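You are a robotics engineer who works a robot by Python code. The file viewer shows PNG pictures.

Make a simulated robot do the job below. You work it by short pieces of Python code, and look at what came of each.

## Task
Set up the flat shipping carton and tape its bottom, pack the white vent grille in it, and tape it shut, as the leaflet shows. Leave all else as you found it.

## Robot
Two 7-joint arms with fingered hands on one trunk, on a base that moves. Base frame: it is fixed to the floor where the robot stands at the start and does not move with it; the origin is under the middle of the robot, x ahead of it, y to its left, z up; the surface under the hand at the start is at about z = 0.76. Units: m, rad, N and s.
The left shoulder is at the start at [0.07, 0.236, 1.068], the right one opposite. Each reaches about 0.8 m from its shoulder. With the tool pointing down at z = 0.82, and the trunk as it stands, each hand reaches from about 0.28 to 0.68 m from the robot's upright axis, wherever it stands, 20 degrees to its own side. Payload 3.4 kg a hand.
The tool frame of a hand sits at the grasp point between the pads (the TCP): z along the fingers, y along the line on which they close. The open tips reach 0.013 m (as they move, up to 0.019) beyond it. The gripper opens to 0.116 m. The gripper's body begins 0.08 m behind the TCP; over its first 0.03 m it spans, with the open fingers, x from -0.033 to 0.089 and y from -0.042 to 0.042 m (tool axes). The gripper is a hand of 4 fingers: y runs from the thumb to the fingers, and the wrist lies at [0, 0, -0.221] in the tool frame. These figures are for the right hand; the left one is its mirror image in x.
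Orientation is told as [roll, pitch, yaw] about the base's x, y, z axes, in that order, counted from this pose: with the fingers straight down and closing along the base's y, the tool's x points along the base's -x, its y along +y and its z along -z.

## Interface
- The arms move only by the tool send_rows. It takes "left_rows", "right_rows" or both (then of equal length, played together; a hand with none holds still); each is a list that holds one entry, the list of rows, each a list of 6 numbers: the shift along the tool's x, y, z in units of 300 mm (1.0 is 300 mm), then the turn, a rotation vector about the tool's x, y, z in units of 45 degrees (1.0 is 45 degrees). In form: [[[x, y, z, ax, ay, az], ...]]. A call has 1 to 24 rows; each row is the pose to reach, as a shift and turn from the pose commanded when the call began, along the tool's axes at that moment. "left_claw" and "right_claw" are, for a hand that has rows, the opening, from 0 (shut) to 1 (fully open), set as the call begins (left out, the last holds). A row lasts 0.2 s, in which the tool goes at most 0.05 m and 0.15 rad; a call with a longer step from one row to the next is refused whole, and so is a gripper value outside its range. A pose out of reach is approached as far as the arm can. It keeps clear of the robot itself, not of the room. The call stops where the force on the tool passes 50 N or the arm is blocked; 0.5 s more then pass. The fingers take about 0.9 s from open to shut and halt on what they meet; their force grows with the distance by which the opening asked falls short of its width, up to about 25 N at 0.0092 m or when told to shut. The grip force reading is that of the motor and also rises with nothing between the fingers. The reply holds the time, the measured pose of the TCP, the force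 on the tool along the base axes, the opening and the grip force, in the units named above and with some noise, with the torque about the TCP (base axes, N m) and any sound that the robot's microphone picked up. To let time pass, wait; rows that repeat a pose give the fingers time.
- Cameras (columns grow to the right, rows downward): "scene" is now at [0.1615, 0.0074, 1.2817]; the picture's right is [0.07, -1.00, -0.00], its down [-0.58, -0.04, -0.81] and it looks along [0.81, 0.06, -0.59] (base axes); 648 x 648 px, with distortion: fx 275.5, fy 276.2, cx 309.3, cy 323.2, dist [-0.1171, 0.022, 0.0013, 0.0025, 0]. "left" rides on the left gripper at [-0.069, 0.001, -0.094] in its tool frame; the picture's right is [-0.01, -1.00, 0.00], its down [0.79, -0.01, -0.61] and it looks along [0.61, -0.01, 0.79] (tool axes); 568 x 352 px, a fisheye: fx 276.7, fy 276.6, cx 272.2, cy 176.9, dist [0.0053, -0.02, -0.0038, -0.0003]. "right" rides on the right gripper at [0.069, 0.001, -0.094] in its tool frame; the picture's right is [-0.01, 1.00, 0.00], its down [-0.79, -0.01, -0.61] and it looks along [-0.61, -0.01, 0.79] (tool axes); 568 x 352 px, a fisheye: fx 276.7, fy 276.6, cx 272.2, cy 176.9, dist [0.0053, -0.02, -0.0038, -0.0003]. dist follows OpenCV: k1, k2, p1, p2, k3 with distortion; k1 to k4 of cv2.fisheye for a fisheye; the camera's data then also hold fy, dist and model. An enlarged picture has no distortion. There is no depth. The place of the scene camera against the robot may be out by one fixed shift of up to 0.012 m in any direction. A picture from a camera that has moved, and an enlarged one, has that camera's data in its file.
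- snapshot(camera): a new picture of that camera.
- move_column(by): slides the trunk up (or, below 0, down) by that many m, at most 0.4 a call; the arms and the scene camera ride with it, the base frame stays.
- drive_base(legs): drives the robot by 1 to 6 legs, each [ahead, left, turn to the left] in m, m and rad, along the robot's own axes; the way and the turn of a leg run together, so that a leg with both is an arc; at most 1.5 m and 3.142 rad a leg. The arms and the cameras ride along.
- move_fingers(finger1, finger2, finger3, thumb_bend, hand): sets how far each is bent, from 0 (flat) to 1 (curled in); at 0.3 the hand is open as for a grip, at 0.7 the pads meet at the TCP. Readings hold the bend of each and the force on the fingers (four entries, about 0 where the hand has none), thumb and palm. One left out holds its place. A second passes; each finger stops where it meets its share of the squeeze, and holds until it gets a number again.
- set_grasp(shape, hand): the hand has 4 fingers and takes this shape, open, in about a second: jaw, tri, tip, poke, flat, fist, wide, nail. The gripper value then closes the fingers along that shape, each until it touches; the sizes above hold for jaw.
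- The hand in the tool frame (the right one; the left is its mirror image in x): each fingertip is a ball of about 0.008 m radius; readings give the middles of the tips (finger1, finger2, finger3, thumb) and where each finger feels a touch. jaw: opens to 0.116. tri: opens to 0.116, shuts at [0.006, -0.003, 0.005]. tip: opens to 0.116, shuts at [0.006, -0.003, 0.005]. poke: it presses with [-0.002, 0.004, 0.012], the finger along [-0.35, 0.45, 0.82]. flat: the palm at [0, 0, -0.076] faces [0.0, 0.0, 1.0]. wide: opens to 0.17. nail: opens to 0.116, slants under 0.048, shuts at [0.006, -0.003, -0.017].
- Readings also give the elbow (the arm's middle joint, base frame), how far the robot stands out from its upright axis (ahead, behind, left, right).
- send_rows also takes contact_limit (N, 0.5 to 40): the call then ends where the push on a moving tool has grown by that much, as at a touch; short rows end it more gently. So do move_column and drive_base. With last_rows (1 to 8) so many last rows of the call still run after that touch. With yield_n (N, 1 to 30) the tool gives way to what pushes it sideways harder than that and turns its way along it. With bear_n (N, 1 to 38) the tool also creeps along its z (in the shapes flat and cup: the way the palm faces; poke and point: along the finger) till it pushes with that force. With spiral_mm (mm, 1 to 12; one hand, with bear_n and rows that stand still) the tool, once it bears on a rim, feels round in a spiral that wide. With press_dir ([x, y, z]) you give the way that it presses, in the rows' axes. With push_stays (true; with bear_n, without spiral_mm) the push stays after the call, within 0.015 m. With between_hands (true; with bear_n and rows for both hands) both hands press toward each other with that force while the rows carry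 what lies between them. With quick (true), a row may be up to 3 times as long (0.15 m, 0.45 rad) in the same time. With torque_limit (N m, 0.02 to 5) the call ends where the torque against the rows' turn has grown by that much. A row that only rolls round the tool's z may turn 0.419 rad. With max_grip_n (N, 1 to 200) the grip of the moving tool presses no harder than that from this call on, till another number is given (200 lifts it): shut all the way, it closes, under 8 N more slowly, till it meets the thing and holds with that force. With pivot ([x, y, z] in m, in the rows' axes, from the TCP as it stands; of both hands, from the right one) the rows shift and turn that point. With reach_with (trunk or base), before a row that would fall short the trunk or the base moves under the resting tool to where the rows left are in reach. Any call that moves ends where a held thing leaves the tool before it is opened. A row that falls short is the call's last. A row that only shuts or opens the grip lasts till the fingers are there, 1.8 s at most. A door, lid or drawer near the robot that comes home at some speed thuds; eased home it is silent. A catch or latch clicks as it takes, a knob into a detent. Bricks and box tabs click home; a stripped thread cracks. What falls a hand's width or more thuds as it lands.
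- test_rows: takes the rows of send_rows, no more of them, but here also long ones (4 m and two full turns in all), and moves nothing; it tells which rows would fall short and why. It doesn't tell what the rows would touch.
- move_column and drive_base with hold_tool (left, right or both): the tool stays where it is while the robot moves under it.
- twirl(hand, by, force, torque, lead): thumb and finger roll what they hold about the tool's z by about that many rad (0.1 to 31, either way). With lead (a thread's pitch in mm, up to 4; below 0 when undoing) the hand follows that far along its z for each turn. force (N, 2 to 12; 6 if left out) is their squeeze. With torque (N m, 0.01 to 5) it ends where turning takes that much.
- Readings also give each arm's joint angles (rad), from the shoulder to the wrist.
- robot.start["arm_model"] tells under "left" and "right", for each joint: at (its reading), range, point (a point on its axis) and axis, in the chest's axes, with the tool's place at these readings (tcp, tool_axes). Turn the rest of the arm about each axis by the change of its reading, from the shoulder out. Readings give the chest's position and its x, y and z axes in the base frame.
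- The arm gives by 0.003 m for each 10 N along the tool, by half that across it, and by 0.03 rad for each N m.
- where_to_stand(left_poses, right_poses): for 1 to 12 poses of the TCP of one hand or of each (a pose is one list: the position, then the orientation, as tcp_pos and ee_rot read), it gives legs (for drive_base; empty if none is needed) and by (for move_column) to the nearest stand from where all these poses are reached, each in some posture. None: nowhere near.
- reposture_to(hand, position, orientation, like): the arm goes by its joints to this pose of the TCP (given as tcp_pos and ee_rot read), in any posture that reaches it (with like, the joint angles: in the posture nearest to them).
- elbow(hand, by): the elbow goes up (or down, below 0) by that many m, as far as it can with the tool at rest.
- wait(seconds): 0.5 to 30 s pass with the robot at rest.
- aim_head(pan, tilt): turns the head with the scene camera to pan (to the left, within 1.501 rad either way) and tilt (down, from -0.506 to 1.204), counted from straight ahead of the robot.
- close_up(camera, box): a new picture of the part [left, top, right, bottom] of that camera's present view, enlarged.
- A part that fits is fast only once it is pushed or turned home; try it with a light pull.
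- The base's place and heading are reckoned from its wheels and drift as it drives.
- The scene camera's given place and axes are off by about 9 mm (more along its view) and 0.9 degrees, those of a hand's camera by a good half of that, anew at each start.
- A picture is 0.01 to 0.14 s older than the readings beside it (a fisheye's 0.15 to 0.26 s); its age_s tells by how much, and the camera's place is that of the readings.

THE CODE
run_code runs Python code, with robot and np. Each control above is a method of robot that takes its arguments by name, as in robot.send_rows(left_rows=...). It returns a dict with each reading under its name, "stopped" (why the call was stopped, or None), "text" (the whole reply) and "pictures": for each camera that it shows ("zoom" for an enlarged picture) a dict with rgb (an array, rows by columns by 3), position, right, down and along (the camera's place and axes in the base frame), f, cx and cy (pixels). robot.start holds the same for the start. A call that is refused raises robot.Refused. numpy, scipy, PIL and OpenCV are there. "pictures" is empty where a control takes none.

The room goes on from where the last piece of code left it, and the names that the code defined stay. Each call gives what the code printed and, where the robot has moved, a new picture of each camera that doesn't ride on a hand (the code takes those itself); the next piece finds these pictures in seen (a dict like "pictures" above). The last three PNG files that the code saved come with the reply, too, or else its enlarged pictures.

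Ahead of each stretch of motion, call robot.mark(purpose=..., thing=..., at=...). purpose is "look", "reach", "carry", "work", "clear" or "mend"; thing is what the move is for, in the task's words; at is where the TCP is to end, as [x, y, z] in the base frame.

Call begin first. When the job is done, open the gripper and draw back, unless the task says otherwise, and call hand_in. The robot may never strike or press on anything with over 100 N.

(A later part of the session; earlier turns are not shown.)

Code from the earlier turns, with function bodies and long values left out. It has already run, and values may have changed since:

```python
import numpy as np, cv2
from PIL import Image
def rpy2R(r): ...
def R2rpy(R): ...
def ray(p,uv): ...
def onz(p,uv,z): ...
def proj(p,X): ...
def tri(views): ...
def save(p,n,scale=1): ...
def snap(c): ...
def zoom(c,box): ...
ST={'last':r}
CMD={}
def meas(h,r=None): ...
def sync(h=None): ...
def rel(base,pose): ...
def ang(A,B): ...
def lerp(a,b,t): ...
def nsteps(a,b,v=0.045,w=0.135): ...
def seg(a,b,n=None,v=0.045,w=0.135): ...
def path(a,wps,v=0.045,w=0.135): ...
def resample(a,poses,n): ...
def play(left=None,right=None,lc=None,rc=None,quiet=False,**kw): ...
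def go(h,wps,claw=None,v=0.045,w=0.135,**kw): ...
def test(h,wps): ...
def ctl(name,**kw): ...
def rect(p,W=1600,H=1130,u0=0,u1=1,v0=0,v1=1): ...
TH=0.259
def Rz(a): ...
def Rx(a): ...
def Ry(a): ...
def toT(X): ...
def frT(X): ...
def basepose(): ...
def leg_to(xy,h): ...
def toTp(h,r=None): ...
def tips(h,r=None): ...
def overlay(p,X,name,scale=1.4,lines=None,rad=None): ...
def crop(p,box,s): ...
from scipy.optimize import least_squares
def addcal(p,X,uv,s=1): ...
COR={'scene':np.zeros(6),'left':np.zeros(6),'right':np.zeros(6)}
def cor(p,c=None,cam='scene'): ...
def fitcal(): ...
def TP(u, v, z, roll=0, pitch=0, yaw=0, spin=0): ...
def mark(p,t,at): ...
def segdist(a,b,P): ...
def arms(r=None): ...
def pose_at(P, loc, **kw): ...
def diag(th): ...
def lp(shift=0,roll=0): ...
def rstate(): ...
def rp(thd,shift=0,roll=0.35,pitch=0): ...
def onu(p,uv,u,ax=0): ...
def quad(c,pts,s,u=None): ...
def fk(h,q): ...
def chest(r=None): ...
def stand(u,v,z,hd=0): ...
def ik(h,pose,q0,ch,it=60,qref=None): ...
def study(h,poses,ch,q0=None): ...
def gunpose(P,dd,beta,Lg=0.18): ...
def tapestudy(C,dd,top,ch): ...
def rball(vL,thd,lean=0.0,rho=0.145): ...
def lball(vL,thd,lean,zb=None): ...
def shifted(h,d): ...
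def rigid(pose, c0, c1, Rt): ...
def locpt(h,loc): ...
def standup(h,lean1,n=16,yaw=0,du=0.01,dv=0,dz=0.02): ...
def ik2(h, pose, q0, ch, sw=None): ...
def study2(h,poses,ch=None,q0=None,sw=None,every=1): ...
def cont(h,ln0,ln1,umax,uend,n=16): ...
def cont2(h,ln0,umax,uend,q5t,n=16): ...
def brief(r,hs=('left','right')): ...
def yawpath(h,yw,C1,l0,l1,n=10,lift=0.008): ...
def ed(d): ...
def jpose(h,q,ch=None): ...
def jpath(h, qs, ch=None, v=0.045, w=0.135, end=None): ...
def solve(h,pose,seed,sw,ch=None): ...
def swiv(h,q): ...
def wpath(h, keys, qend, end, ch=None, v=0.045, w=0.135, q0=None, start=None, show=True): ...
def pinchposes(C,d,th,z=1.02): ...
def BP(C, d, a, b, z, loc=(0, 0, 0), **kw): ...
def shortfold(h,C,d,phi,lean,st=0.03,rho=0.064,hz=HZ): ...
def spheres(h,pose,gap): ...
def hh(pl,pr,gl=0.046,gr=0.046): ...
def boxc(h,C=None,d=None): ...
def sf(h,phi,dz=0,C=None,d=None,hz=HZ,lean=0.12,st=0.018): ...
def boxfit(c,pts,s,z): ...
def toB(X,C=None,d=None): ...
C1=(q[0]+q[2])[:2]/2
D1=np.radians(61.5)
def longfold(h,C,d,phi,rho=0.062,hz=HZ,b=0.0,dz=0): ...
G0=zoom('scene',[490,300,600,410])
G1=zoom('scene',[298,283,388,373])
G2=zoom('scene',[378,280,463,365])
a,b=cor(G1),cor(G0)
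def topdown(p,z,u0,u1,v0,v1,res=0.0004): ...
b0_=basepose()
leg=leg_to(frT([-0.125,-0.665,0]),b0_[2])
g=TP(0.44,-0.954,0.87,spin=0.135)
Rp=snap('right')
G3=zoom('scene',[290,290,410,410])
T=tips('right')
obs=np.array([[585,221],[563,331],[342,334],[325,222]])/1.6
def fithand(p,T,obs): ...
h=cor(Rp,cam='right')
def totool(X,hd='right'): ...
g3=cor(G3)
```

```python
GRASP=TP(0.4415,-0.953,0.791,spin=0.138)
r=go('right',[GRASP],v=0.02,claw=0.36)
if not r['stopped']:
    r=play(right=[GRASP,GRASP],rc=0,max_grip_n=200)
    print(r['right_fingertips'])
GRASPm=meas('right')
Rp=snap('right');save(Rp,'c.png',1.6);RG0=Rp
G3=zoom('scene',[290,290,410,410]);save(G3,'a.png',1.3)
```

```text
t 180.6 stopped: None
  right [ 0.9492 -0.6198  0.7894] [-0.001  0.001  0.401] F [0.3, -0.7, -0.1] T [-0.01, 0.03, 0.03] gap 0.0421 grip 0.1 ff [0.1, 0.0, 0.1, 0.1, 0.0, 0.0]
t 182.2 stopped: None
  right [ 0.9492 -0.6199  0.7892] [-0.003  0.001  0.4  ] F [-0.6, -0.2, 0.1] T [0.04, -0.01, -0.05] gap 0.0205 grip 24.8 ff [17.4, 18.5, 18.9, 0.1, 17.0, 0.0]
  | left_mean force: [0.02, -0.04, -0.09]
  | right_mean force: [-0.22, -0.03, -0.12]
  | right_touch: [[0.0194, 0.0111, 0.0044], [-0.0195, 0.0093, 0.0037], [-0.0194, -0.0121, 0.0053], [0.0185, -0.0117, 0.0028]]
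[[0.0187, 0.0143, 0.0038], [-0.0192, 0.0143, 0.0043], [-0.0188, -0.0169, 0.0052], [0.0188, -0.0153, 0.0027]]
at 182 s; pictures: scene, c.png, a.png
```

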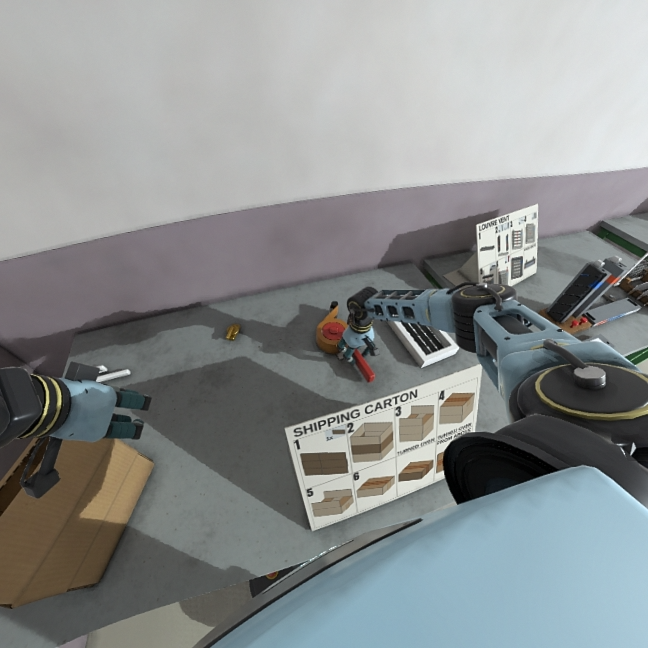

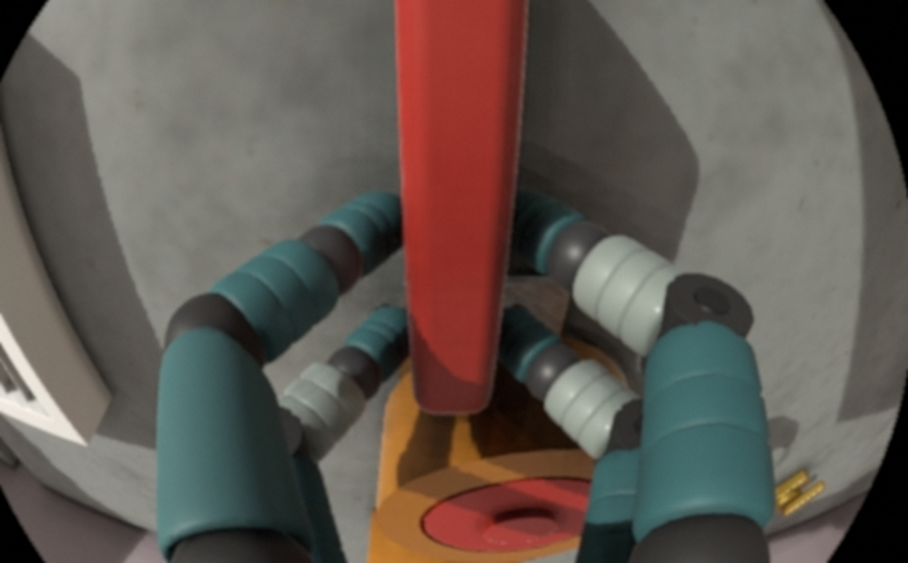

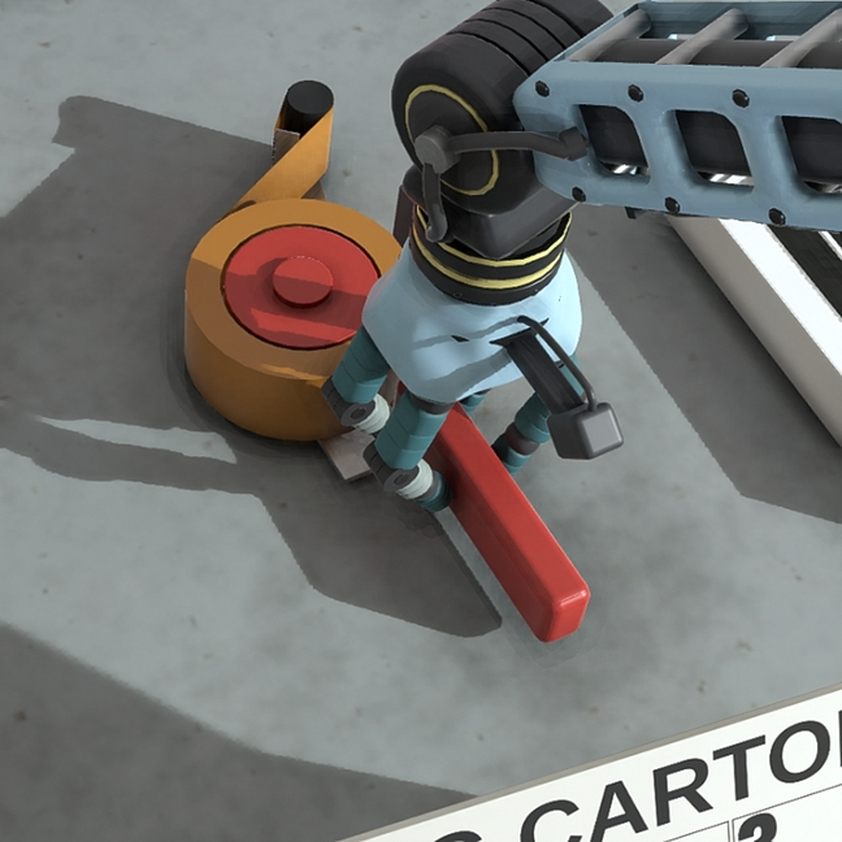

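```python
g=TP(0.435,-0.953,0.85,spin=0.138)
mark('carry','tape gun',TP(0.38,-0.9,1.14)[0])
r=play(right=path(CMD['right'],[g],v=0.02)+[g,g]);print(r['right_fingertips'])
Rp=snap('right');save(Rp,'c.png',1.6)
```

```text
t 183.5 stopped: None
  right [ 0.9441 -0.6238  0.848 ] [-0.006  0.012  0.4  ] F [1.0, 0.2, -4.2] T [-0.18, 0.25, 0.01] gap 0.0204 grip 24.9 ff [24.0, 22.4, 22.3, 0.1, 24.0, 0.0]
  | left_mean force: [-0.03, -0.07, -0.48]
  | right_mean force: [-0.62, 0.25, -2.89]
  | right_touch: [[0.019, 0.0112, 0.0042], [-0.0189, 0.0107, 0.0039], [-0.0192, -0.0107, 0.0047], [0.0193, -0.0108, 0.0027]]
[[0.0187, 0.0143, 0.0038], [-0.0192, 0.0143, 0.0043], [-0.0188, -0.0163, 0.0057], [0.0188, -0.0153, 0.0027]]
at 183 s; pictures: scene, c.png
```

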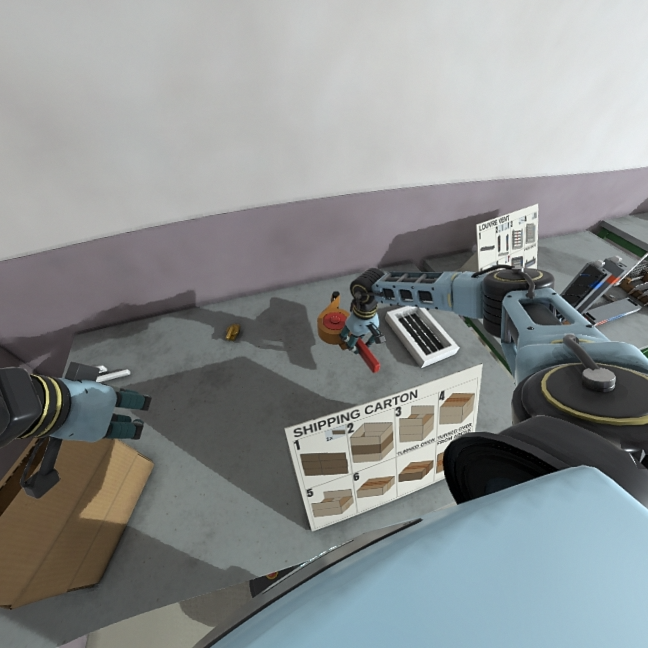

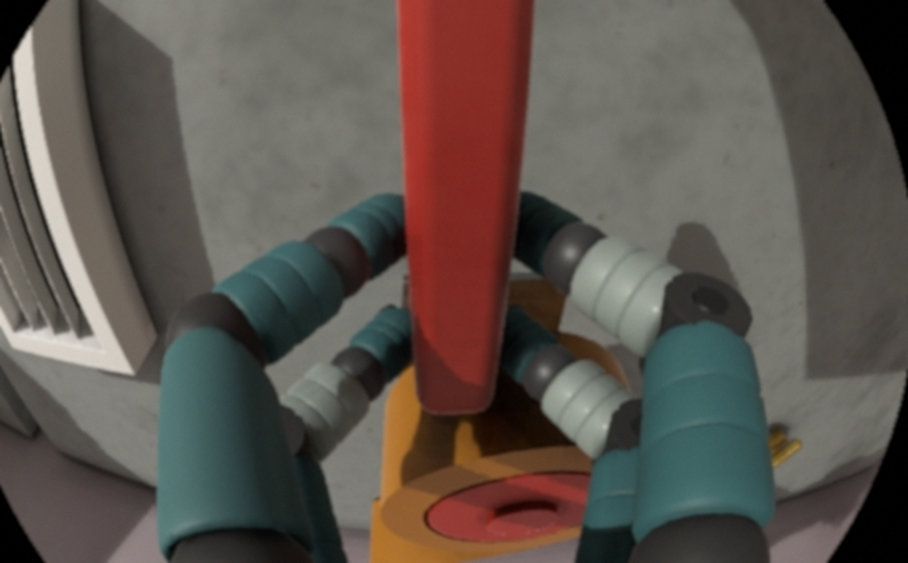

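```python
ROLL=np.array([-0.196,-0.033,0.0])
def GP(b,z,beta,a=0.0,C=None,d=None,tilt=0):
    C=C1 if C is None else C;d=D1 if d is None else d
    e,t=ed(d);be=np.radians(beta);x=np.cos(be)*t+np.sin(be)*np.array([0,0,1.])
    R=Rz(TH)@np.array([x,np.cross(e,x),e]).T
    P=np.array([C[0],C[1],0])+a*e+b*t;P[2]=z
    return frT(P)-R@ROLL,R
def tapeposes(top):
    return [GP(-0.16,top-0.05,100),GP(-0.143,top,95),GP(-0.10,top+0.012,70),GP(0,top+0.012,50),GP(0.125,top+0.012,35),GP(0.143,top,25),GP(0.143,top-0.05,15),GP(0.143,top-0.05,60)]
def densify(ps,n=4):
    o=[ps[0]]
    for a,b in zip(ps,ps[1:]): o+=seg(a,b,n=n)
    return o
def study3(h,ps,ch,seed,sw,n=4):
    q=ik2(h,ps[0],seed,ch,sw)[0]
    study2(h,[ps[0]]*(n-1)+densify(ps,n),ch,q,sw,every=n)
for st in [(-0.23,-0.32,1.31,0.25),(-0.22,-0.36,1.38,0.25),(-0.23,-0.32,1.33,0.0)]:
    print(st);study3('right',tapeposes(0.957),stand(*st),[1.2,0.6,-1.5,1.3,-2.2,-0.7,2.5],1.45)
```

```text
(-0.23, -0.32, 1.31, 0.25)
r 3 tcp [ 0.416 -0.311  1.094] err 0.000 sw 1.45 q [ 0.85  0.91 -1.23  1.45 -2.79 -0.42  5.66] el [ 0.09 -0.69  1.19] wr [ 0.31 -0.51  1.09] dL 0.138
r 7 tcp [ 0.386 -0.295  1.149] err 0.000 sw 1.45 q [ 0.91  1.02 -1.23  1.71 -2.63 -0.24  5.48] el [ 0.08 -0.71  1.22] wr [ 0.28 -0.49  1.15] dL 0.170
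r 11 tcp [ 0.273 -0.233  1.164] err 0.000 sw 1.45 q [ 0.97  1.05 -1.43  2.14 -0.93 -0.32  3.3 ] el [ 0.08 -0.71  1.22] wr [ 0.17 -0.43  1.16] dL 0.199
r 15 tcp [ 0.128 -0.155  1.14 ] err 0.000 sw 1.45 q [ 1.21  0.66 -1.95  2.33 -0.77 -0.99  2.69] el [ 0.14 -0.62  1.22] wr [ 0.02 -0.35  1.14] dL 0.204
r 19 tcp [-0.018 -0.076  1.108] err 0.000 sw 1.45 q [ 1.22 -0.09 -2.18  2.13 -0.62 -1.59  2.44] el [ 0.12 -0.42  1.2 ] wr [-0.12 -0.27  1.11] dL 0.313
r 23 tcp [-0.053 -0.057  1.07 ] err 0.000 sw 1.45 q [ 1.13 -0.26 -2.28  1.95 -0.61 -1.65  2.34] el [ 0.09 -0.39  1.18] wr [-0.16 -0.25  1.07] dL 0.343
r 27 tcp [-0.068 -0.048  0.99 ] err 0.000 sw 1.45 q [ 0.96 -0.36 -2.46  1.64 -0.68 -1.62  2.32] el [ 0.05 -0.37  1.15] wr [-0.17 -0.24  0.99] dL 0.352
r 31 tcp [ 0.03  -0.102  1.093] err 0.000 sw 1.45 q [ 1.21  0.14 -2.19  2.17 -0.74 -1.43  2.91] el [ 0.14 -0.48  1.2 ] wr [-0.08 -0.3   1.09] dL 0.260
(-0.22, -0.36, 1.38, 0.25)
r 3 tcp [ 0.416 -0.311  1.094] err 0.000 sw 1.45 q [ 0.82  0.72 -1.34  1.25 -2.59 -0.5   5.4 ] el [ 0.11 -0.68  1.23] wr [ 0.31 -0.51  1.09] dL 0.158
r 7 tcp [ 0.386 -0.295  1.149] err 0.000 sw 1.45 q [ 0.87  0.85 -1.36  1.56 -2.29 -0.33  5.05] el [ 0.1  -0.71  1.26] wr [ 0.28 -0.49  1.15] dL 0.188
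r 11 tcp [ 0.273 -0.233  1.164] err 0.000 sw 1.45 q [ 0.96  0.84 -1.61  1.96 -1.18 -0.47  3.46] el [ 0.11 -0.71  1.26] wr [ 0.17 -0.43  1.16] dL 0.217
r 15 tcp [ 0.128 -0.155  1.14 ] err 0.000 sw 1.45 q [ 1.12  0.43 -2.05  2.05 -0.9  -1.06  2.83] el [ 0.15 -0.6   1.26] wr [ 0.02 -0.35  1.14] dL 0.243
r 19 tcp [-0.018 -0.076  1.108] err 0.000 sw 1.45 q [ 1.07 -0.23 -2.28  1.79 -0.67 -1.51  2.57] el [ 0.1  -0.44  1.24] wr [-0.12 -0.27  1.11] dL 0.333
r 23 tcp [-0.053 -0.057  1.07 ] err 0.000 sw 1.45 q [ 0.96 -0.39 -2.39  1.56 -0.65 -1.53  2.48] el [ 0.06 -0.41  1.22] wr [-0.16 -0.25  1.07] dL 0.357
r 27 tcp [-0.068 -0.048  0.99 ] err 0.000 sw 1.45 q [ 0.71 -0.49 -2.59  1.15 -0.7  -1.46  2.49] el [-0.   -0.4   1.19] wr [-0.17 -0.24  0.99] dL 0.371
r 31 tcp [ 0.03  -0.102  1.093] err 0.000 sw 1.45 q [ 1.07 -0.04 -2.26  1.83 -0.79 -1.4   3.05] el [ 0.12 -0.48  1.23] wr [-0.08 -0.3   1.09] dL 0.290
(-0.23, -0.32, 1.33, 0.0)
r 3 tcp [ 0.416 -0.311  1.094] err 0.000 sw 1.45 q [ 1.06  0.44 -1.49  1.02  0.28  0.57  2.62] el [ 0.06 -0.65  1.21] wr [ 0.31 -0.51  1.09] dL 0.157
r 7 tcp [ 0.386 -0.295  1.149] err 0.000 sw 1.45 q [ 1.13  0.58 -1.49  1.37  0.38  0.35  2.49] el [ 0.06 -0.68  1.23] wr [ 0.28 -0.49  1.15] dL 0.184
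r 11 tcp [ 0.273 -0.233  1.164] err 0.000 sw 1.45 q [ 1.15  0.66 -1.62  1.86  1.91  0.26  0.48] el [ 0.05 -0.7   1.23] wr [ 0.17 -0.43  1.16] dL 0.216
r 15 tcp [ 0.128 -0.155  1.14 ] err 0.000 sw 1.45 q [ 1.2   0.4  -1.94  2.11  2.34  0.8  -0.37] el [ 0.08 -0.64  1.23] wr [ 0.02 -0.35  1.14] dL 0.228
r 19 tcp [-0.018 -0.076  1.108] err 0.000 sw 1.45 q [ 1.17 -0.2  -2.21  1.99  2.47  1.34 -0.66] el [ 0.07 -0.48  1.21] wr [-0.12 -0.27  1.11] dL 0.292
r 23 tcp [-0.053 -0.057  1.07 ] err 0.000 sw 1.45 q [ 1.07 -0.36 -2.33  1.82  2.45  1.42 -0.76] el [ 0.05 -0.44  1.2 ] wr [-0.16 -0.25  1.07] dL 0.322
r 27 tcp [-0.068 -0.048  0.99 ] err 0.000 sw 1.45 q [ 0.87 -0.45 -2.52  1.5   2.36  1.4  -0.77] el [ 0.01 -0.42  1.16] wr [-0.17 -0.24  0.99] dL 0.339
r 31 tcp [ 0.03  -0.102  1.093] err 0.000 sw 1.45 q [ 1.16 -0.   -2.18  1.99  2.35  1.19 -0.17] el [ 0.08 -0.53  1.21] wr [-0.08 -0.3   1.09] dL 0.252
at 183 s; pictures: none, as the robot has not moved
```

```python
def LH(b,z,a=0.0,lean=0.6,gap=0.06,C=None,d=None):
    # left hand across the seam, leaning along it; the two low fingertips at (a+-, b, z)
    C=C1 if C is None else C;d=D1 if d is None else d
    return BP(C,d,a,b,z,[-0.019,0,0.004],roll=-lean,spin=np.pi/2)
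ch=stand(-0.235,-0.345,1.35,0.0)
study3('right',[GP(-0.19,0.93,100),GP(-0.145,0.905,100),GP(-0.143,0.957,92),GP(-0.11,0.97,80),GP(0.02,0.97,70),GP(0.12,0.97,45)],ch,[1.06,0.44,-1.49,1.02,0.28,0.57,2.62],1.5)
study2('left',[LH(0.1,1.05),LH(0.1,0.966)],ch)
g=TP(0.42,-0.84,1.14,spin=0.2)
r=go('right',[TP(0.43,-0.94,1.02,spin=0.138),g]);arms()
b0_=basepose();leg=leg_to(frT([-0.235,-0.345,0]),TH);print(leg)
mark('carry','tape gun',frT([0.3,-0.64,1.14]))
r=ctl('drive_base',legs=[leg]);sync();brief(r);arms();print(toT([*basepose()[:2],0]),basepose()[2]-TH)
r=ctl('aim_head',pan=0.1,tilt=0.85)
```

```text
r 3 tcp [ 0.442 -0.325  1.117] err 0.000 sw 1.50 q [ 1.13  0.28 -1.55  0.73  0.29  0.68  2.69] el [ 0.08 -0.63  1.24] wr [ 0.34 -0.52  1.12] dL 0.180
r 7 tcp [ 0.403 -0.304  1.092] err 0.000 sw 1.50 q [ 1.07  0.35 -1.58  0.96  0.47  0.57  2.47] el [ 0.07 -0.65  1.22] wr [ 0.3  -0.5   1.09] dL 0.164
r 11 tcp [ 0.377 -0.29   1.152] err 0.000 sw 1.50 q [ 1.16  0.5  -1.59  1.31  0.64  0.36  2.2 ] el [ 0.06 -0.69  1.25] wr [ 0.27 -0.48  1.15] dL 0.194
r 15 tcp [ 0.312 -0.255  1.169] err 0.000 sw 1.50 q [ 1.18  0.56 -1.65  1.64  1.46  0.26  1.16] el [ 0.06 -0.7   1.26] wr [ 0.21 -0.45  1.17] dL 0.215
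r 19 tcp [ 0.168 -0.176  1.165] err 0.000 sw 1.50 q [ 1.24  0.4  -1.89  1.99  2.33  0.68  0.07] el [ 0.08 -0.66  1.26] wr [ 0.06 -0.37  1.17] dL 0.248
r 23 tcp [ 0.01  -0.091  1.132] err 0.000 sw 1.50 q [ 1.21 -0.16 -2.16  1.94  2.48  1.25 -0.45] el [ 0.08 -0.51  1.24] wr [-0.1  -0.29  1.13] dL 0.291
l 0 tcp [ 0.141 -0.162  1.064] err 0.000 sw 1.52 q [ 0.65  1.42 -1.12  2.55  0.69 -0.96 -0.77] el [-0.12  0.16  1.3 ] wr [ 0.03 -0.1   1.25] dL 0.519
l 1 tcp [ 0.141 -0.162  0.98 ] err 0.000 sw 1.52 q [ 0.55  1.3  -1.3   2.36  0.39 -0.83 -0.69] el [-0.11  0.15  1.27] wr [ 0.03 -0.1   1.16] dL 0.516
t 186.0 stopped: None
  right [ 0.9018 -0.5173  1.1399] [-0.004  0.009  0.462] F [-0.1, 0.2, -4.0] T [-0.21, 0.25, 0.0] gap 0.021 grip 25.0 ff [22.6, 21.9, 22.8, 0.0, 21.7, 0.0]
  | right_touch: [[0.019, 0.0105, 0.0047], [-0.0195, 0.0113, 0.0038], [-0.0185, -0.0111, 0.0044], [0.0197, -0.0108, 0.0028]]
  left tcp [ 0.2434 -0.4764  1.1286] wrist [ 0.1666 -0.437   1.332 ] elbow [ 0.009  -0.1767  1.3129] leaflet d 0.231 q [1.511, 0.962, -1.454, 2.351, 1.342, -1.326, -0.927]
  right tcp [ 0.4233 -0.8401  1.1399] wrist [ 0.4251 -0.8389  1.3609] elbow [ 0.213  -1.0567  1.3014] leaflet d 0.261 q [1.393, 1.045, -1.216, 1.721, -1.63, 1.787, 2.274]
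[-0.06969502611020599, 0.3376709970413083, -0.252]
t 189.1 stopped: None
  left [ 0.4986 -0.0089  1.1295] [-0.017  0.4    2.639] F [0.2, -0.3, -0.1] T [0.02, -0.01, -0.01] gap 0.0037 grip 0.1 ff [0.0, 0.0, 0.0, 0.1, 0.0, 0.0]
  right [ 0.6833 -0.3699  1.1376] [0.005 0.004 0.217] F [-0.4, 0.0, -3.5] T [-0.14, 0.29, 0.0] gap 0.0211 grip 24.9 ff [22.4, 22.4, 23.4, 0.0, 21.4, 0.0]
  | right_touch: [[0.0191, 0.0102, 0.0048], [-0.0192, 0.0108, 0.0044], [-0.0197, -0.0129, 0.0057], [0.0198, -0.0122, 0.0032]]
  left tcp [ 0.1638 -0.2454  1.1295] wrist [ 0.0989 -0.1888  1.333 ] elbow [0.0085 0.1052 1.3085] leaflet d 0.443 q [1.513, 0.962, -1.454, 2.351, 1.342, -1.326, -0.927]
  right tcp [ 0.2499 -0.6417  1.1376] wrist [ 0.2507 -0.6428  1.3586] elbow [-0.0079 -0.8038  1.3006] leaflet d 0.130 q [1.388, 1.052, -1.215, 1.73, -1.628, 1.777, 2.276]
[-0.2362 -0.3435  0.    ] 0.008000000000000007
at 191 s; pictures: scene
```

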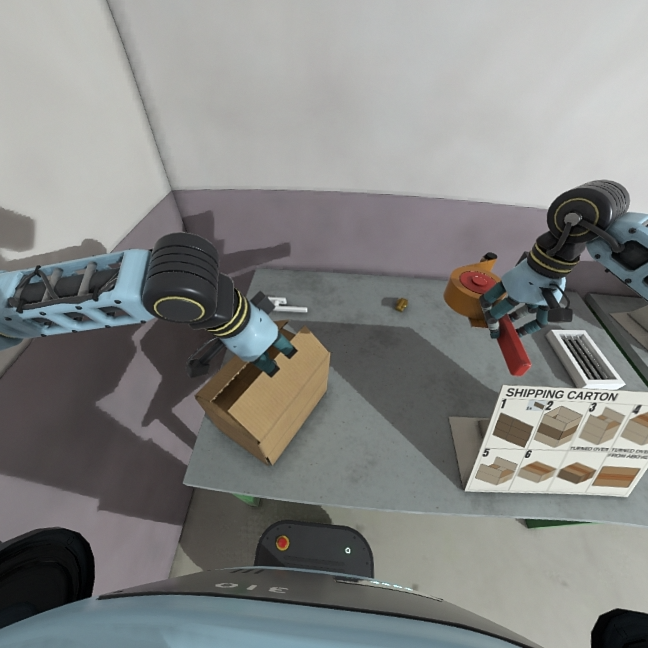

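```python
z=zoom('scene',[180,300,360,480]);save(z,'b.png',1.4);Zc=z
ch=stand(-0.2362,-0.3435,1.307,0.008)
g=GP(-0.185,0.975,95)
qr=solve('right',g,[1.13,0.28,-1.55,0.73,0.29,0.68,2.69],1.5)
pr=wpath('right',[([0.36,-0.50,1.19],0.4),([0.41,-0.38,1.21],0.75)],qr,g)
def gunpts(pose):
    P=np.array([ROLL,[-0.090,0.0276,0],[0.098,0,0]]);return toT(pose[0]+P@pose[1].T)
for p in pr[::2]: print(np.round(gunpts(p).ravel(),2), np.round(toB(gunpts(p))[0],3))
```

```text
right solve err 0.000 [ 1.24  0.5  -1.53  1.19  0.3   0.41  2.66] el [ 0.08 -0.68  1.24] wr [ 0.32 -0.51  1.17]
r [ 0.305 -0.571  1.164] dir [ 0.02  0.45 -0.89] q [ 1.49  0.95 -1.32  1.43 -1.24  1.5   2.35] el [ 0.02 -0.78  1.31] wr [ 0.3  -0.67  1.36] dL 0.208
r [ 0.36 -0.5   1.19] dir [ 0.11  0.79 -0.61] q [ 1.46  0.82 -1.37  1.2  -0.86  1.23  2.43] el [ 0.04 -0.76  1.3 ] wr [ 0.34 -0.67  1.33] dL 0.283
r [ 0.385 -0.44   1.2  ] dir [ 0.18  0.93 -0.31] q [ 1.37  0.74 -1.39  1.16 -0.52  0.99  2.5 ] el [ 0.05 -0.74  1.28] wr [ 0.34 -0.65  1.27] dL 0.245
r [ 0.41 -0.38  1.21] dir [ 0.29  0.95 -0.08] q [ 1.32  0.63 -1.44  1.14 -0.18  0.75  2.57] el [ 0.07 -0.71  1.26] wr [ 0.34 -0.59  1.23] dL 0.217
r [ 0.417 -0.348  1.189] dir [0.39 0.92 0.  ] q [ 1.26  0.57 -1.48  1.17  0.06  0.58  2.62] el [ 0.07 -0.7   1.25] wr [ 0.33 -0.55  1.19] dL 0.195
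r [ 0.423 -0.315  1.167] dir [0.48 0.88 0.  ] q [ 1.24  0.5  -1.53  1.19  0.3   0.41  2.66] el [ 0.08 -0.68  1.24] wr [ 0.32 -0.51  1.17] dL 0.191
20 rows every row is in reach
right 
[ 0.46 -0.67  1.14  0.36 -0.6   1.15  0.17 -0.61  1.15] [-0.3   -0.435  1.138]
[ 0.48 -0.66  1.13  0.39 -0.58  1.16  0.2  -0.57  1.16] [-0.276 -0.445  1.134]
[ 0.49 -0.64  1.12  0.41 -0.56  1.17  0.23 -0.53  1.18] [-0.251 -0.449  1.123]
[ 0.5  -0.61  1.11  0.44 -0.54  1.18  0.26 -0.49  1.21] [-0.222 -0.447  1.107]
[ 0.51 -0.58  1.09  0.45 -0.51  1.17  0.29 -0.45  1.23] [-0.189 -0.434  1.086]
[ 0.5  -0.53  1.06  0.46 -0.48  1.17  0.31 -0.42  1.25] [-0.152 -0.405  1.06 ]
[ 0.49 -0.48  1.04  0.47 -0.45  1.16  0.34 -0.39  1.28] [-0.111 -0.368  1.038]
[ 0.47 -0.42  1.02  0.47 -0.41  1.15  0.37 -0.36  1.29] [-0.066 -0.324  1.023]
[ 0.44 -0.37  1.    0.46 -0.37  1.11  0.39 -0.34  1.29] [-0.039 -0.269  0.996]
[ 0.4  -0.32  0.98  0.45 -0.34  1.09  0.42 -0.33  1.27] [-0.013 -0.213  0.979]
at 191 s; pictures: scene, b.png
```

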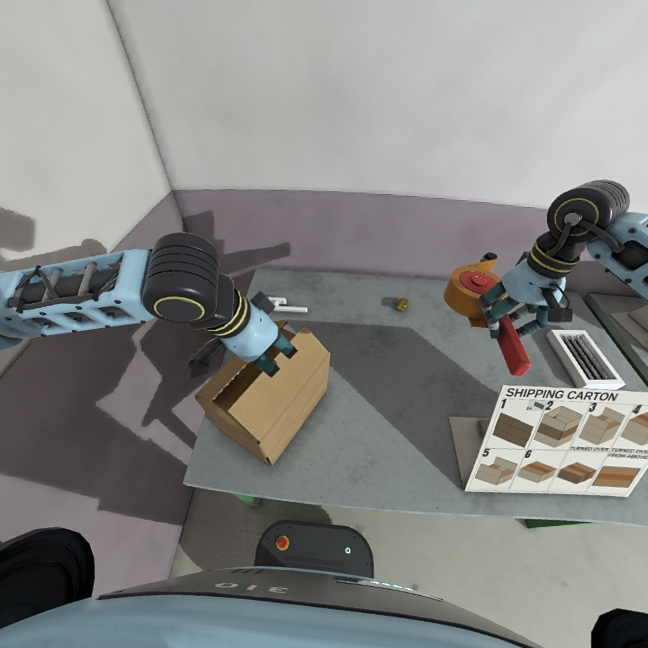

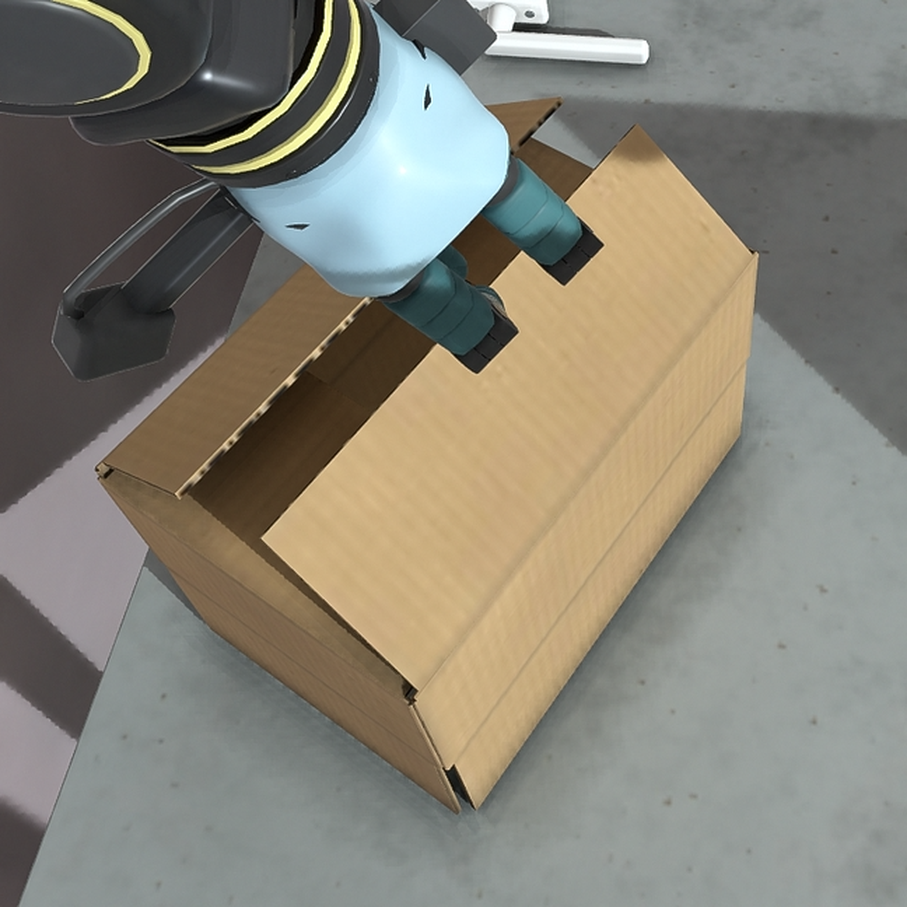

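```python
c=cor(Zc)
q=boxfit(c,[[98,472],[411,699],[758,254]],1.4,0.952)
print('flap tips',toT(onz(c,np.array([[178,496],[262,540],[560,99],[637,124]])/1.4,1.006)))
C1=(q[0]+q[2])[:2]/2;dd=q[1]-q[2];D1=np.arctan2(dd[1],dd[0])-np.pi/2;print(C1,np.degrees(D1))
print(toB(toT(onz(c,np.array([[178,496],[262,540],[560,99],[637,124]])/1.4,1.006))))
r=ctl('move_column',by=0.05);sync()
g=GP(-0.185,0.975,95)
qr=solve('right',g,[1.13,0.28,-1.55,0.73,0.29,0.68,2.69],1.5)
pr=wpath('right',[([0.36,-0.50,1.21],0.4),([0.41,-0.38,1.21],0.75)],qr,g,show=False)
gl=LH(0.085,1.035,lean=0.45)
pl=path(CMD['left'],[gl]);study2('left',pl,every=3)
print(test('left',pl).split('fingertips')[0],test('right',pr).split('fingertips')[0])
mark('carry','tape gun',g[0])
r=play(left=pl,right=pr,lc=0.52);arms();print(r['right_fingertips'])
z=zoom('scene',[180,190,460,470]);save(z,'b.png',1.5);Zc=z
Rp=snap('right');save(Rp,'c.png',1.4)
```

```text
[[ 0.1443 -0.0487  0.952 ]
 [ 0.063  -0.2116  0.952 ]
 [ 0.2917 -0.3382  0.952 ]] [0.1821 0.2614] [-116.5389  -28.9585] [ 0.218  -0.1934  0.952 ]
flap tips [[ 0.1148 -0.1128  1.006 ]
 [ 0.1004 -0.1519  1.006 ]
 [ 0.3391 -0.2331  1.006 ]
 [ 0.3263 -0.2737  1.006 ]]
[ 0.218  -0.1934] 61.04150832823821
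[[ 0.0206  0.1294  1.006 ]
 [-0.0206  0.123   1.006 ]
 [ 0.0239 -0.1251  1.006 ]
 [-0.0178 -0.1337  1.006 ]]
right solve err 0.000 [ 1.16  0.42 -1.56  1.05  0.39  0.49  2.52] el [ 0.08 -0.66  1.27] wr [ 0.32 -0.5   1.17]
l 2 tcp [ 0.159 -0.181  1.08 ] err 0.000 sw 1.52 q [ 1.19  1.2  -1.54  2.4   0.95 -1.12 -0.85] el [-0.05  0.14  1.32] wr [ 0.08 -0.13  1.28] dL 0.499
l 3 tcp [ 0.157 -0.16   1.047] err 0.000 sw 1.52 q [ 0.99  1.25 -1.46  2.37  0.82 -1.05 -0.83] el [-0.07  0.15  1.31] wr [ 0.07 -0.11  1.25] dL 0.518
every row is in reach
left  every row is in reach
right 
t 197.4 stopped: None
  left [0.4691 0.0732 1.0473] [-0.002  0.453  2.896] F [0.0, -0.8, -0.6] T [-0.02, 0.03, -0.01] gap 0.0602 grip 0.1 ff [0.0, 0.0, 0.1, 0.1, 0.0, 0.0]
  right [ 0.7652 -0.0037  1.1666] [-1.592  1.488  2.873] F [0.4, -0.3, -4.1] T [0.01, 0.04, -0.01] gap 0.0198 grip 25.1 ff [20.0, 25.2, 25.7, 0.0, 19.2, 0.1]
  | right_touch: [[0.0195, 0.0108, 0.0027], [-0.0181, 0.0088, 0.0034], [-0.0193, -0.0132, 0.0038], [0.0182, -0.0119, 0.0037]]
  left tcp [ 0.1563 -0.1585  1.0473] wrist [ 0.0714 -0.1121  1.246 ] elbow [-0.0678  0.1447  1.3229] leaflet d 0.520 q [1.176, 1.267, -1.651, 2.395, 0.819, -1.014, -0.778]
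  right tcp [ 0.4228 -0.3087  1.1666] wrist [ 0.3156 -0.5019  1.1662] elbow [ 0.0505 -0.6531  1.2145] leaflet d 0.188 q [0.88, 0.365, -1.018, 1.096, -0.51, 0.485, 3.032]
[[0.0187, 0.0143, 0.0038], [-0.0184, 0.0146, 0.0033], [-0.0193, -0.0168, 0.0046], [0.0189, -0.0172, 0.0034]]
at 197 s; pictures: scene, b.png, c.png
```

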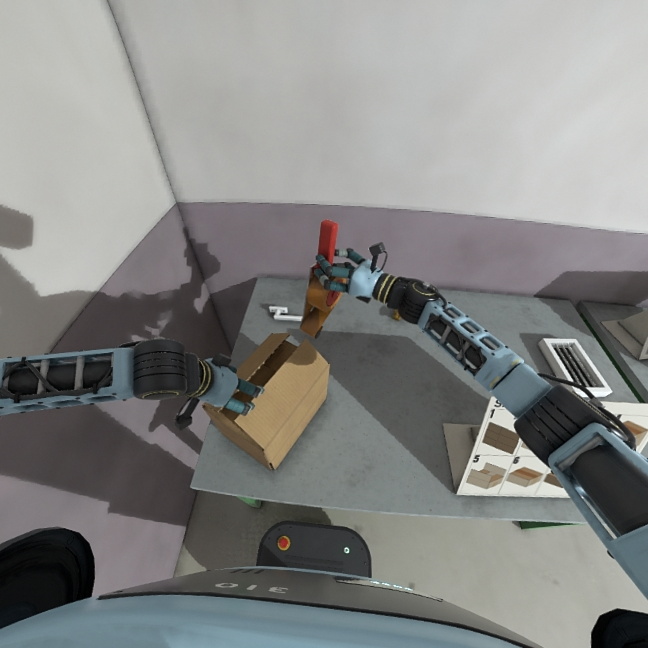

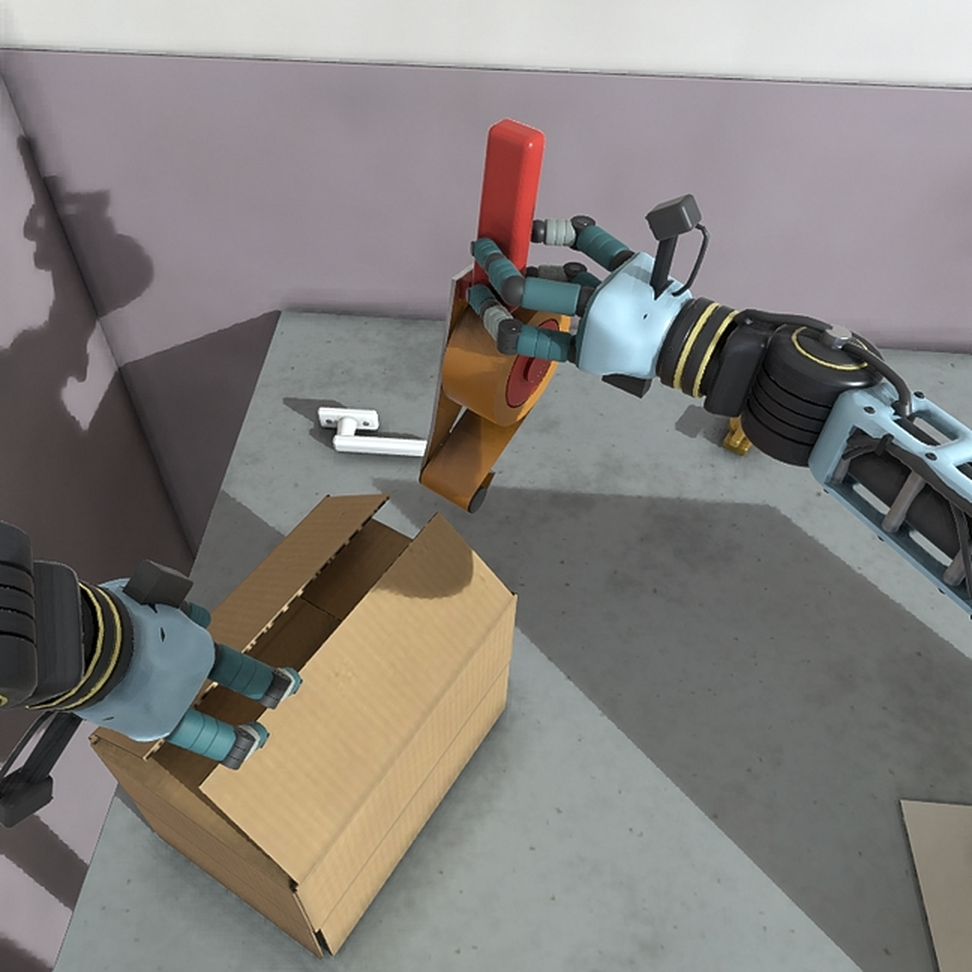

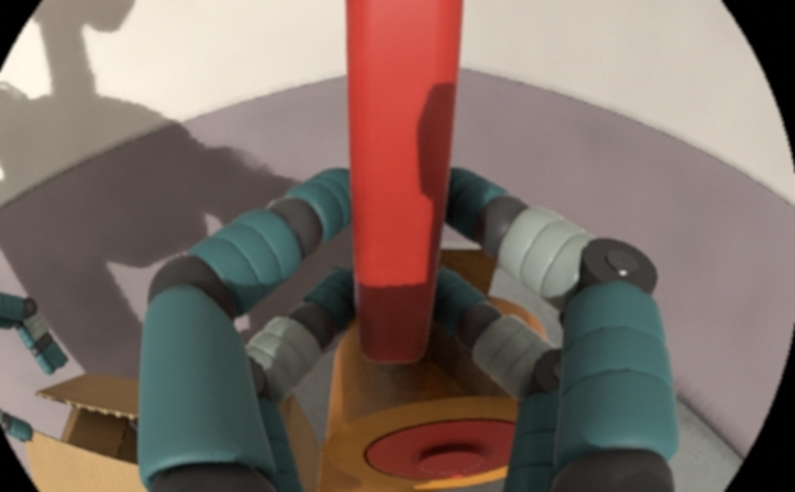

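```python
r=ctl('elbow',hand='right',by=0.065);arms()
mark('work','long flaps',LH(0.09,0.966)[0])
r=go('left',[LH(0.09,1.0,lean=0.5),LH(0.09,0.958,lean=0.55)],v=0.012,contact_limit=18);arms()
print(toB(toT(tips('left'))))
def gunlines(pose,ROLLv=None):
    Rv=ROLL if ROLLv is None else ROLLv;Ls=[]
    w=lambda x: pose[0]+pose[1]@np.array(x)
    for c0,rad,zs in ((Rv,0.012,(-0.027,0.025)),(Rv+[0.106,0.0606,0],0.054,(-0.025,))):
        for z_ in zs:
            pts=[w(c0+[rad*np.cos(a),rad*np.sin(a),z_]) for a in np.linspace(0,2*np.pi,17)]
            Ls+=list(zip(pts,pts[1:]))
    for y in (-0.0105,0.0105): Ls.append((w([-0.031,y,-0.015]),w([0.098,y,-0.015])))
    return Ls
z=zoom('scene',[280,205,420,345]);overlay(cor(z),tips('right'),'a.png',1.5,lines=gunlines(meas('right')),rad=0.008);Zg=z
z=zoom('scene',[180,310,360,490]);save(z,'b.png',1.4);Zc=z
```

```text
left tcp [ 0.1562 -0.1587  1.0474] wrist [ 0.0712 -0.1125  1.2461] elbow [-0.0678  0.1447  1.3229] leaflet d 0.520 q [1.176, 1.267, -1.651, 2.395, 0.819, -1.014, -0.778]
  right tcp [ 0.4229 -0.3089  1.167 ] wrist [ 0.3157 -0.5022  1.1665] elbow [ 0.079  -0.6668  1.2753] leaflet d 0.212 q [1.208, 0.442, -1.632, 1.1, 0.536, 0.487, 2.423]
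t 202.5 stopped: None
  left [0.4644 0.0729 0.9766] [-0.003  0.547  2.892] F [0.3, -0.9, 12.4] T [0.09, 0.13, -0.1] gap 0.0581 grip 0.1 ff [6.0, 0.1, 0.0, 0.0, 7.2, 0.0]
  | left_touch: [[-0.0227, 0.0395, 0.0124], -, -, [-0.0232, -0.0397, 0.0135]]
  | right_touch: [[0.0189, 0.0096, 0.0043], [-0.017, 0.0095, 0.0028], [-0.0194, -0.0131, 0.004], [0.0176, -0.0118, 0.0044]]
  left tcp [ 0.1517 -0.1576  0.9766] wrist [ 0.051  -0.1022  1.1654] elbow [-0.0759  0.1437  1.3006] leaflet d 0.519 q [1.0, 1.232, -1.763, 2.274, 0.426, -0.791, -0.609]
  right tcp [ 0.4225 -0.3088  1.1674] wrist [ 0.3151 -0.502   1.1668] elbow [ 0.0789 -0.6681  1.2738] leaflet d 0.211 q [1.21, 0.438, -1.634, 1.093, 0.532, 0.49, 2.428]
[[-0.037   0.0892  0.9631]
 [-0.0392  0.0567  0.9818]
 [ 0.036   0.0568  0.9826]
 [ 0.0368  0.0884  0.9631]]
at 203 s; pictures: scene, a.png, b.png
```

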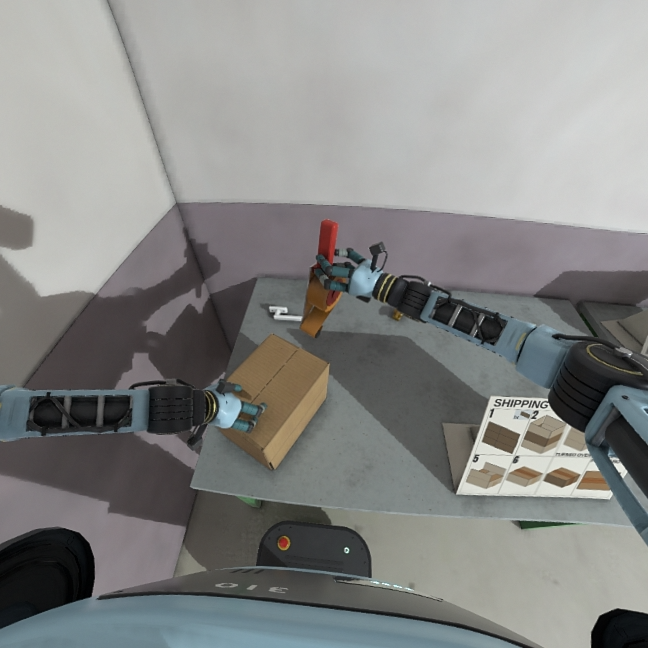

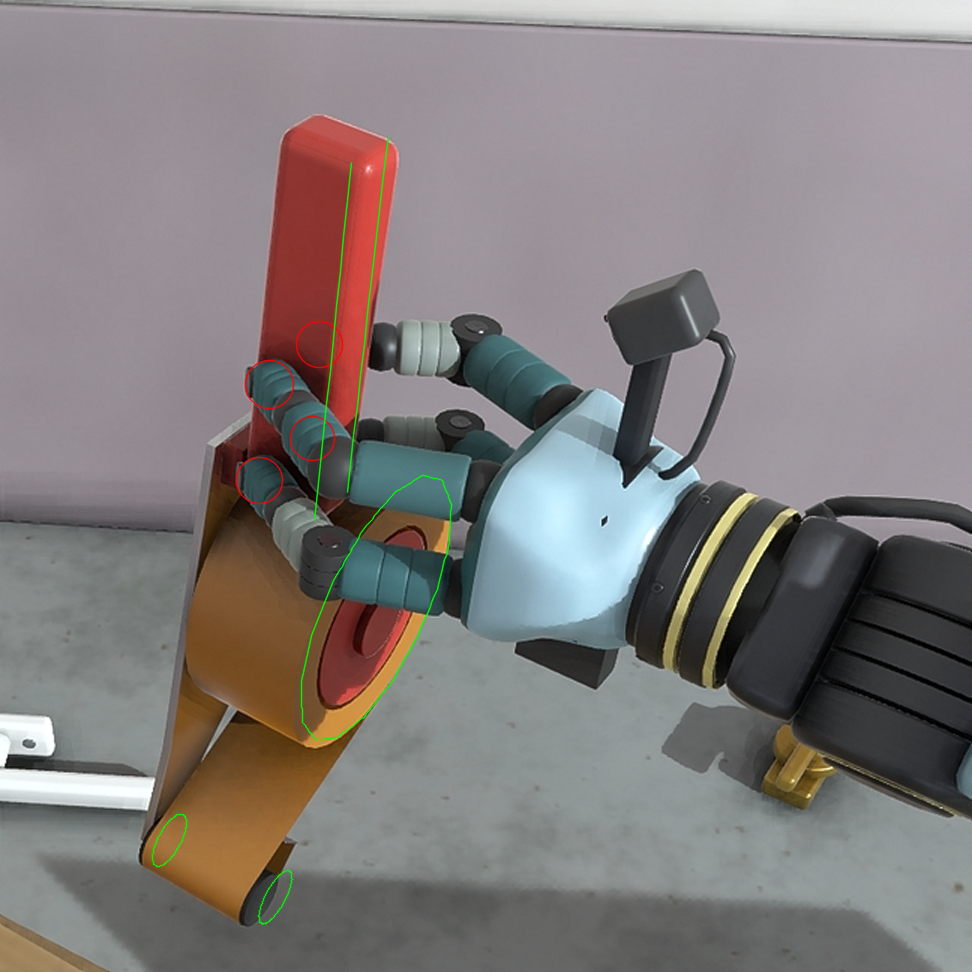

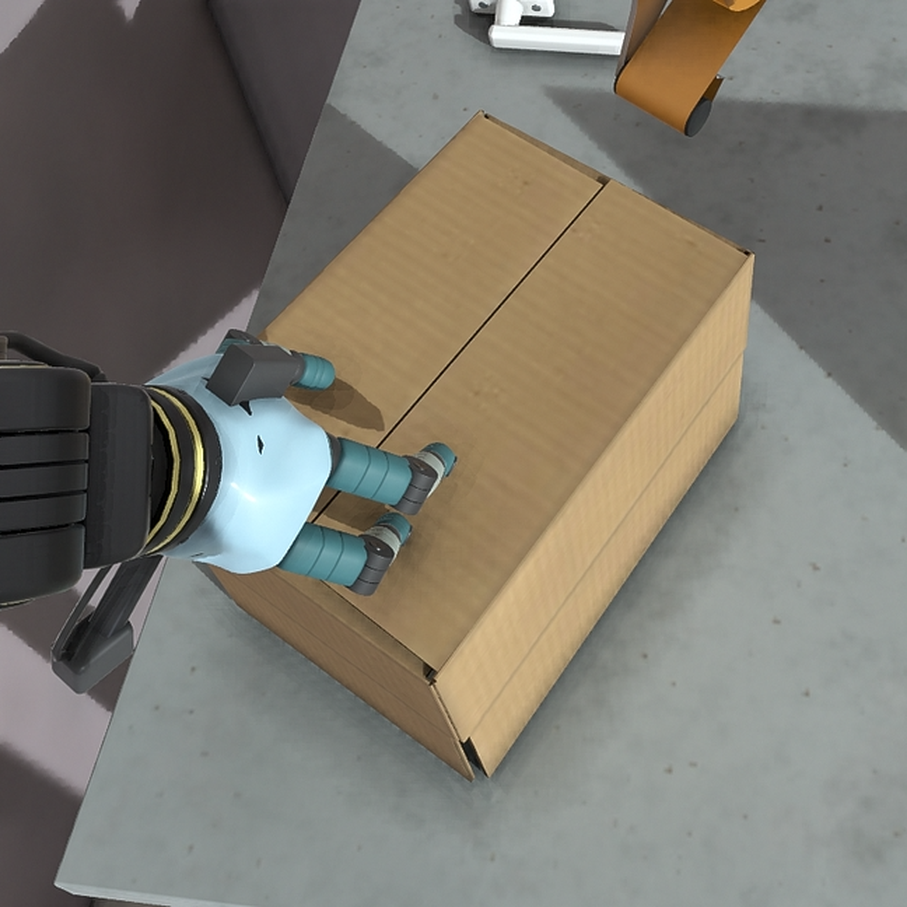

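```python
s=snap('scene');save(s,'a.png',1.5)
r_=snap('right');save(r_,'b.png',1.6)
l_=snap('left');save(l_,'c.png',1.6)
arms();print(ST['last']['text'])
```

```text
left tcp [ 0.1517 -0.1576  0.9766] wrist [ 0.051  -0.1022  1.1654] elbow [-0.0759  0.1437  1.3006] leaflet d 0.519 q [1.0, 1.232, -1.763, 2.274, 0.426, -0.791, -0.609]
  right tcp [ 0.4225 -0.3088  1.1674] wrist [ 0.3151 -0.502   1.1668] elbow [ 0.0789 -0.6681  1.2738] leaflet d 0.211 q [1.21, 0.438, -1.634, 1.093, 0.532, 0.49, 2.428]
clock: 202.5
left_tcp_pos: [0.4644, 0.0729, 0.9766]
left_ee_rot: [-0.003, 0.547, 2.892]
left_contact_force: [0.3, -0.9, 12.4]
left_ft_torque: [0.09, 0.13, -0.1]
left_finger_gap: 0.0581
left_grip_force: 0.1
left_shape: jaw
left_bend: [0.51, 0.49, 0.5, 0.5]
left_finger forces: [6.0, 0.1, 0.0, 0.0, 7.2, 0.0]
left_fingertips: [[-0.0187, 0.0363, 0.0043], [0.0188, 0.0384, 0.0052], [0.0189, -0.0368, 0.0046], [-0.0183, -0.0375, 0.0048]]
left_touch: [[-0.0227, 0.0395, 0.0124], -, -, [-0.0232, -0.0397, 0.0135]]
left_joint angles: [1.0, 1.232, -1.763, 2.274, 0.426, -0.791, -0.609]
left_elbow: [0.1672, 0.3059, 1.3006]
right_tcp_pos: [0.7649, -0.0039, 1.1674]
right_ee_rot: [-1.604, 1.487, 2.86]
right_contact_force: [-0.4, 0.6, -3.8]
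right_ft_torque: [-0.03, 0.04, 0.01]
right_finger_gap: 0.0198
right_grip_force: 25.0
right_shape: jaw
right_bend: [0.66, 0.66, 0.64, 0.63]
right_finger forces: [20.0, 25.4, 25.9, 0.0, 19.0, 0.0]
right_fingertips: [[0.0187, 0.0143, 0.0038], [-0.0184, 0.0146, 0.0033], [-0.0193, -0.0168, 0.0046], [0.0189, -0.0172, 0.0034]]
right_touch: [[0.0189, 0.0096, 0.0043], [-0.017, 0.0095, 0.0028], [-0.0194, -0.0131, 0.004], [0.0176, -0.0118, 0.0044]]
right_joint angles: [1.21, 0.438, -1.634, 1.093, 0.532, 0.49, 2.428]
right_elbow: [0.5248, -0.4392, 1.2738]
left joints allow a turn about the tool's z of: [2.793, -5.236]
trunk travel left (down, up): [-0.875, 0.065]
robot x, y, heading: [0.137, -0.2061, 0.267]
stands out: [0.694, 0.263, 0.55, 0.393]
chest position: [0.138, -0.2045, 1.3681]
chest axes: [[0.9647, 0.2632, -0.0021], [-0.2632, 0.9647, 0.0002], [0.0021, 0.0004, 1.0]]
head pan, tilt: [0.099, 0.85]
stops so far: 2, the hardest at 62 N
at 203 s; pictures: a.png, b.png, c.png
```

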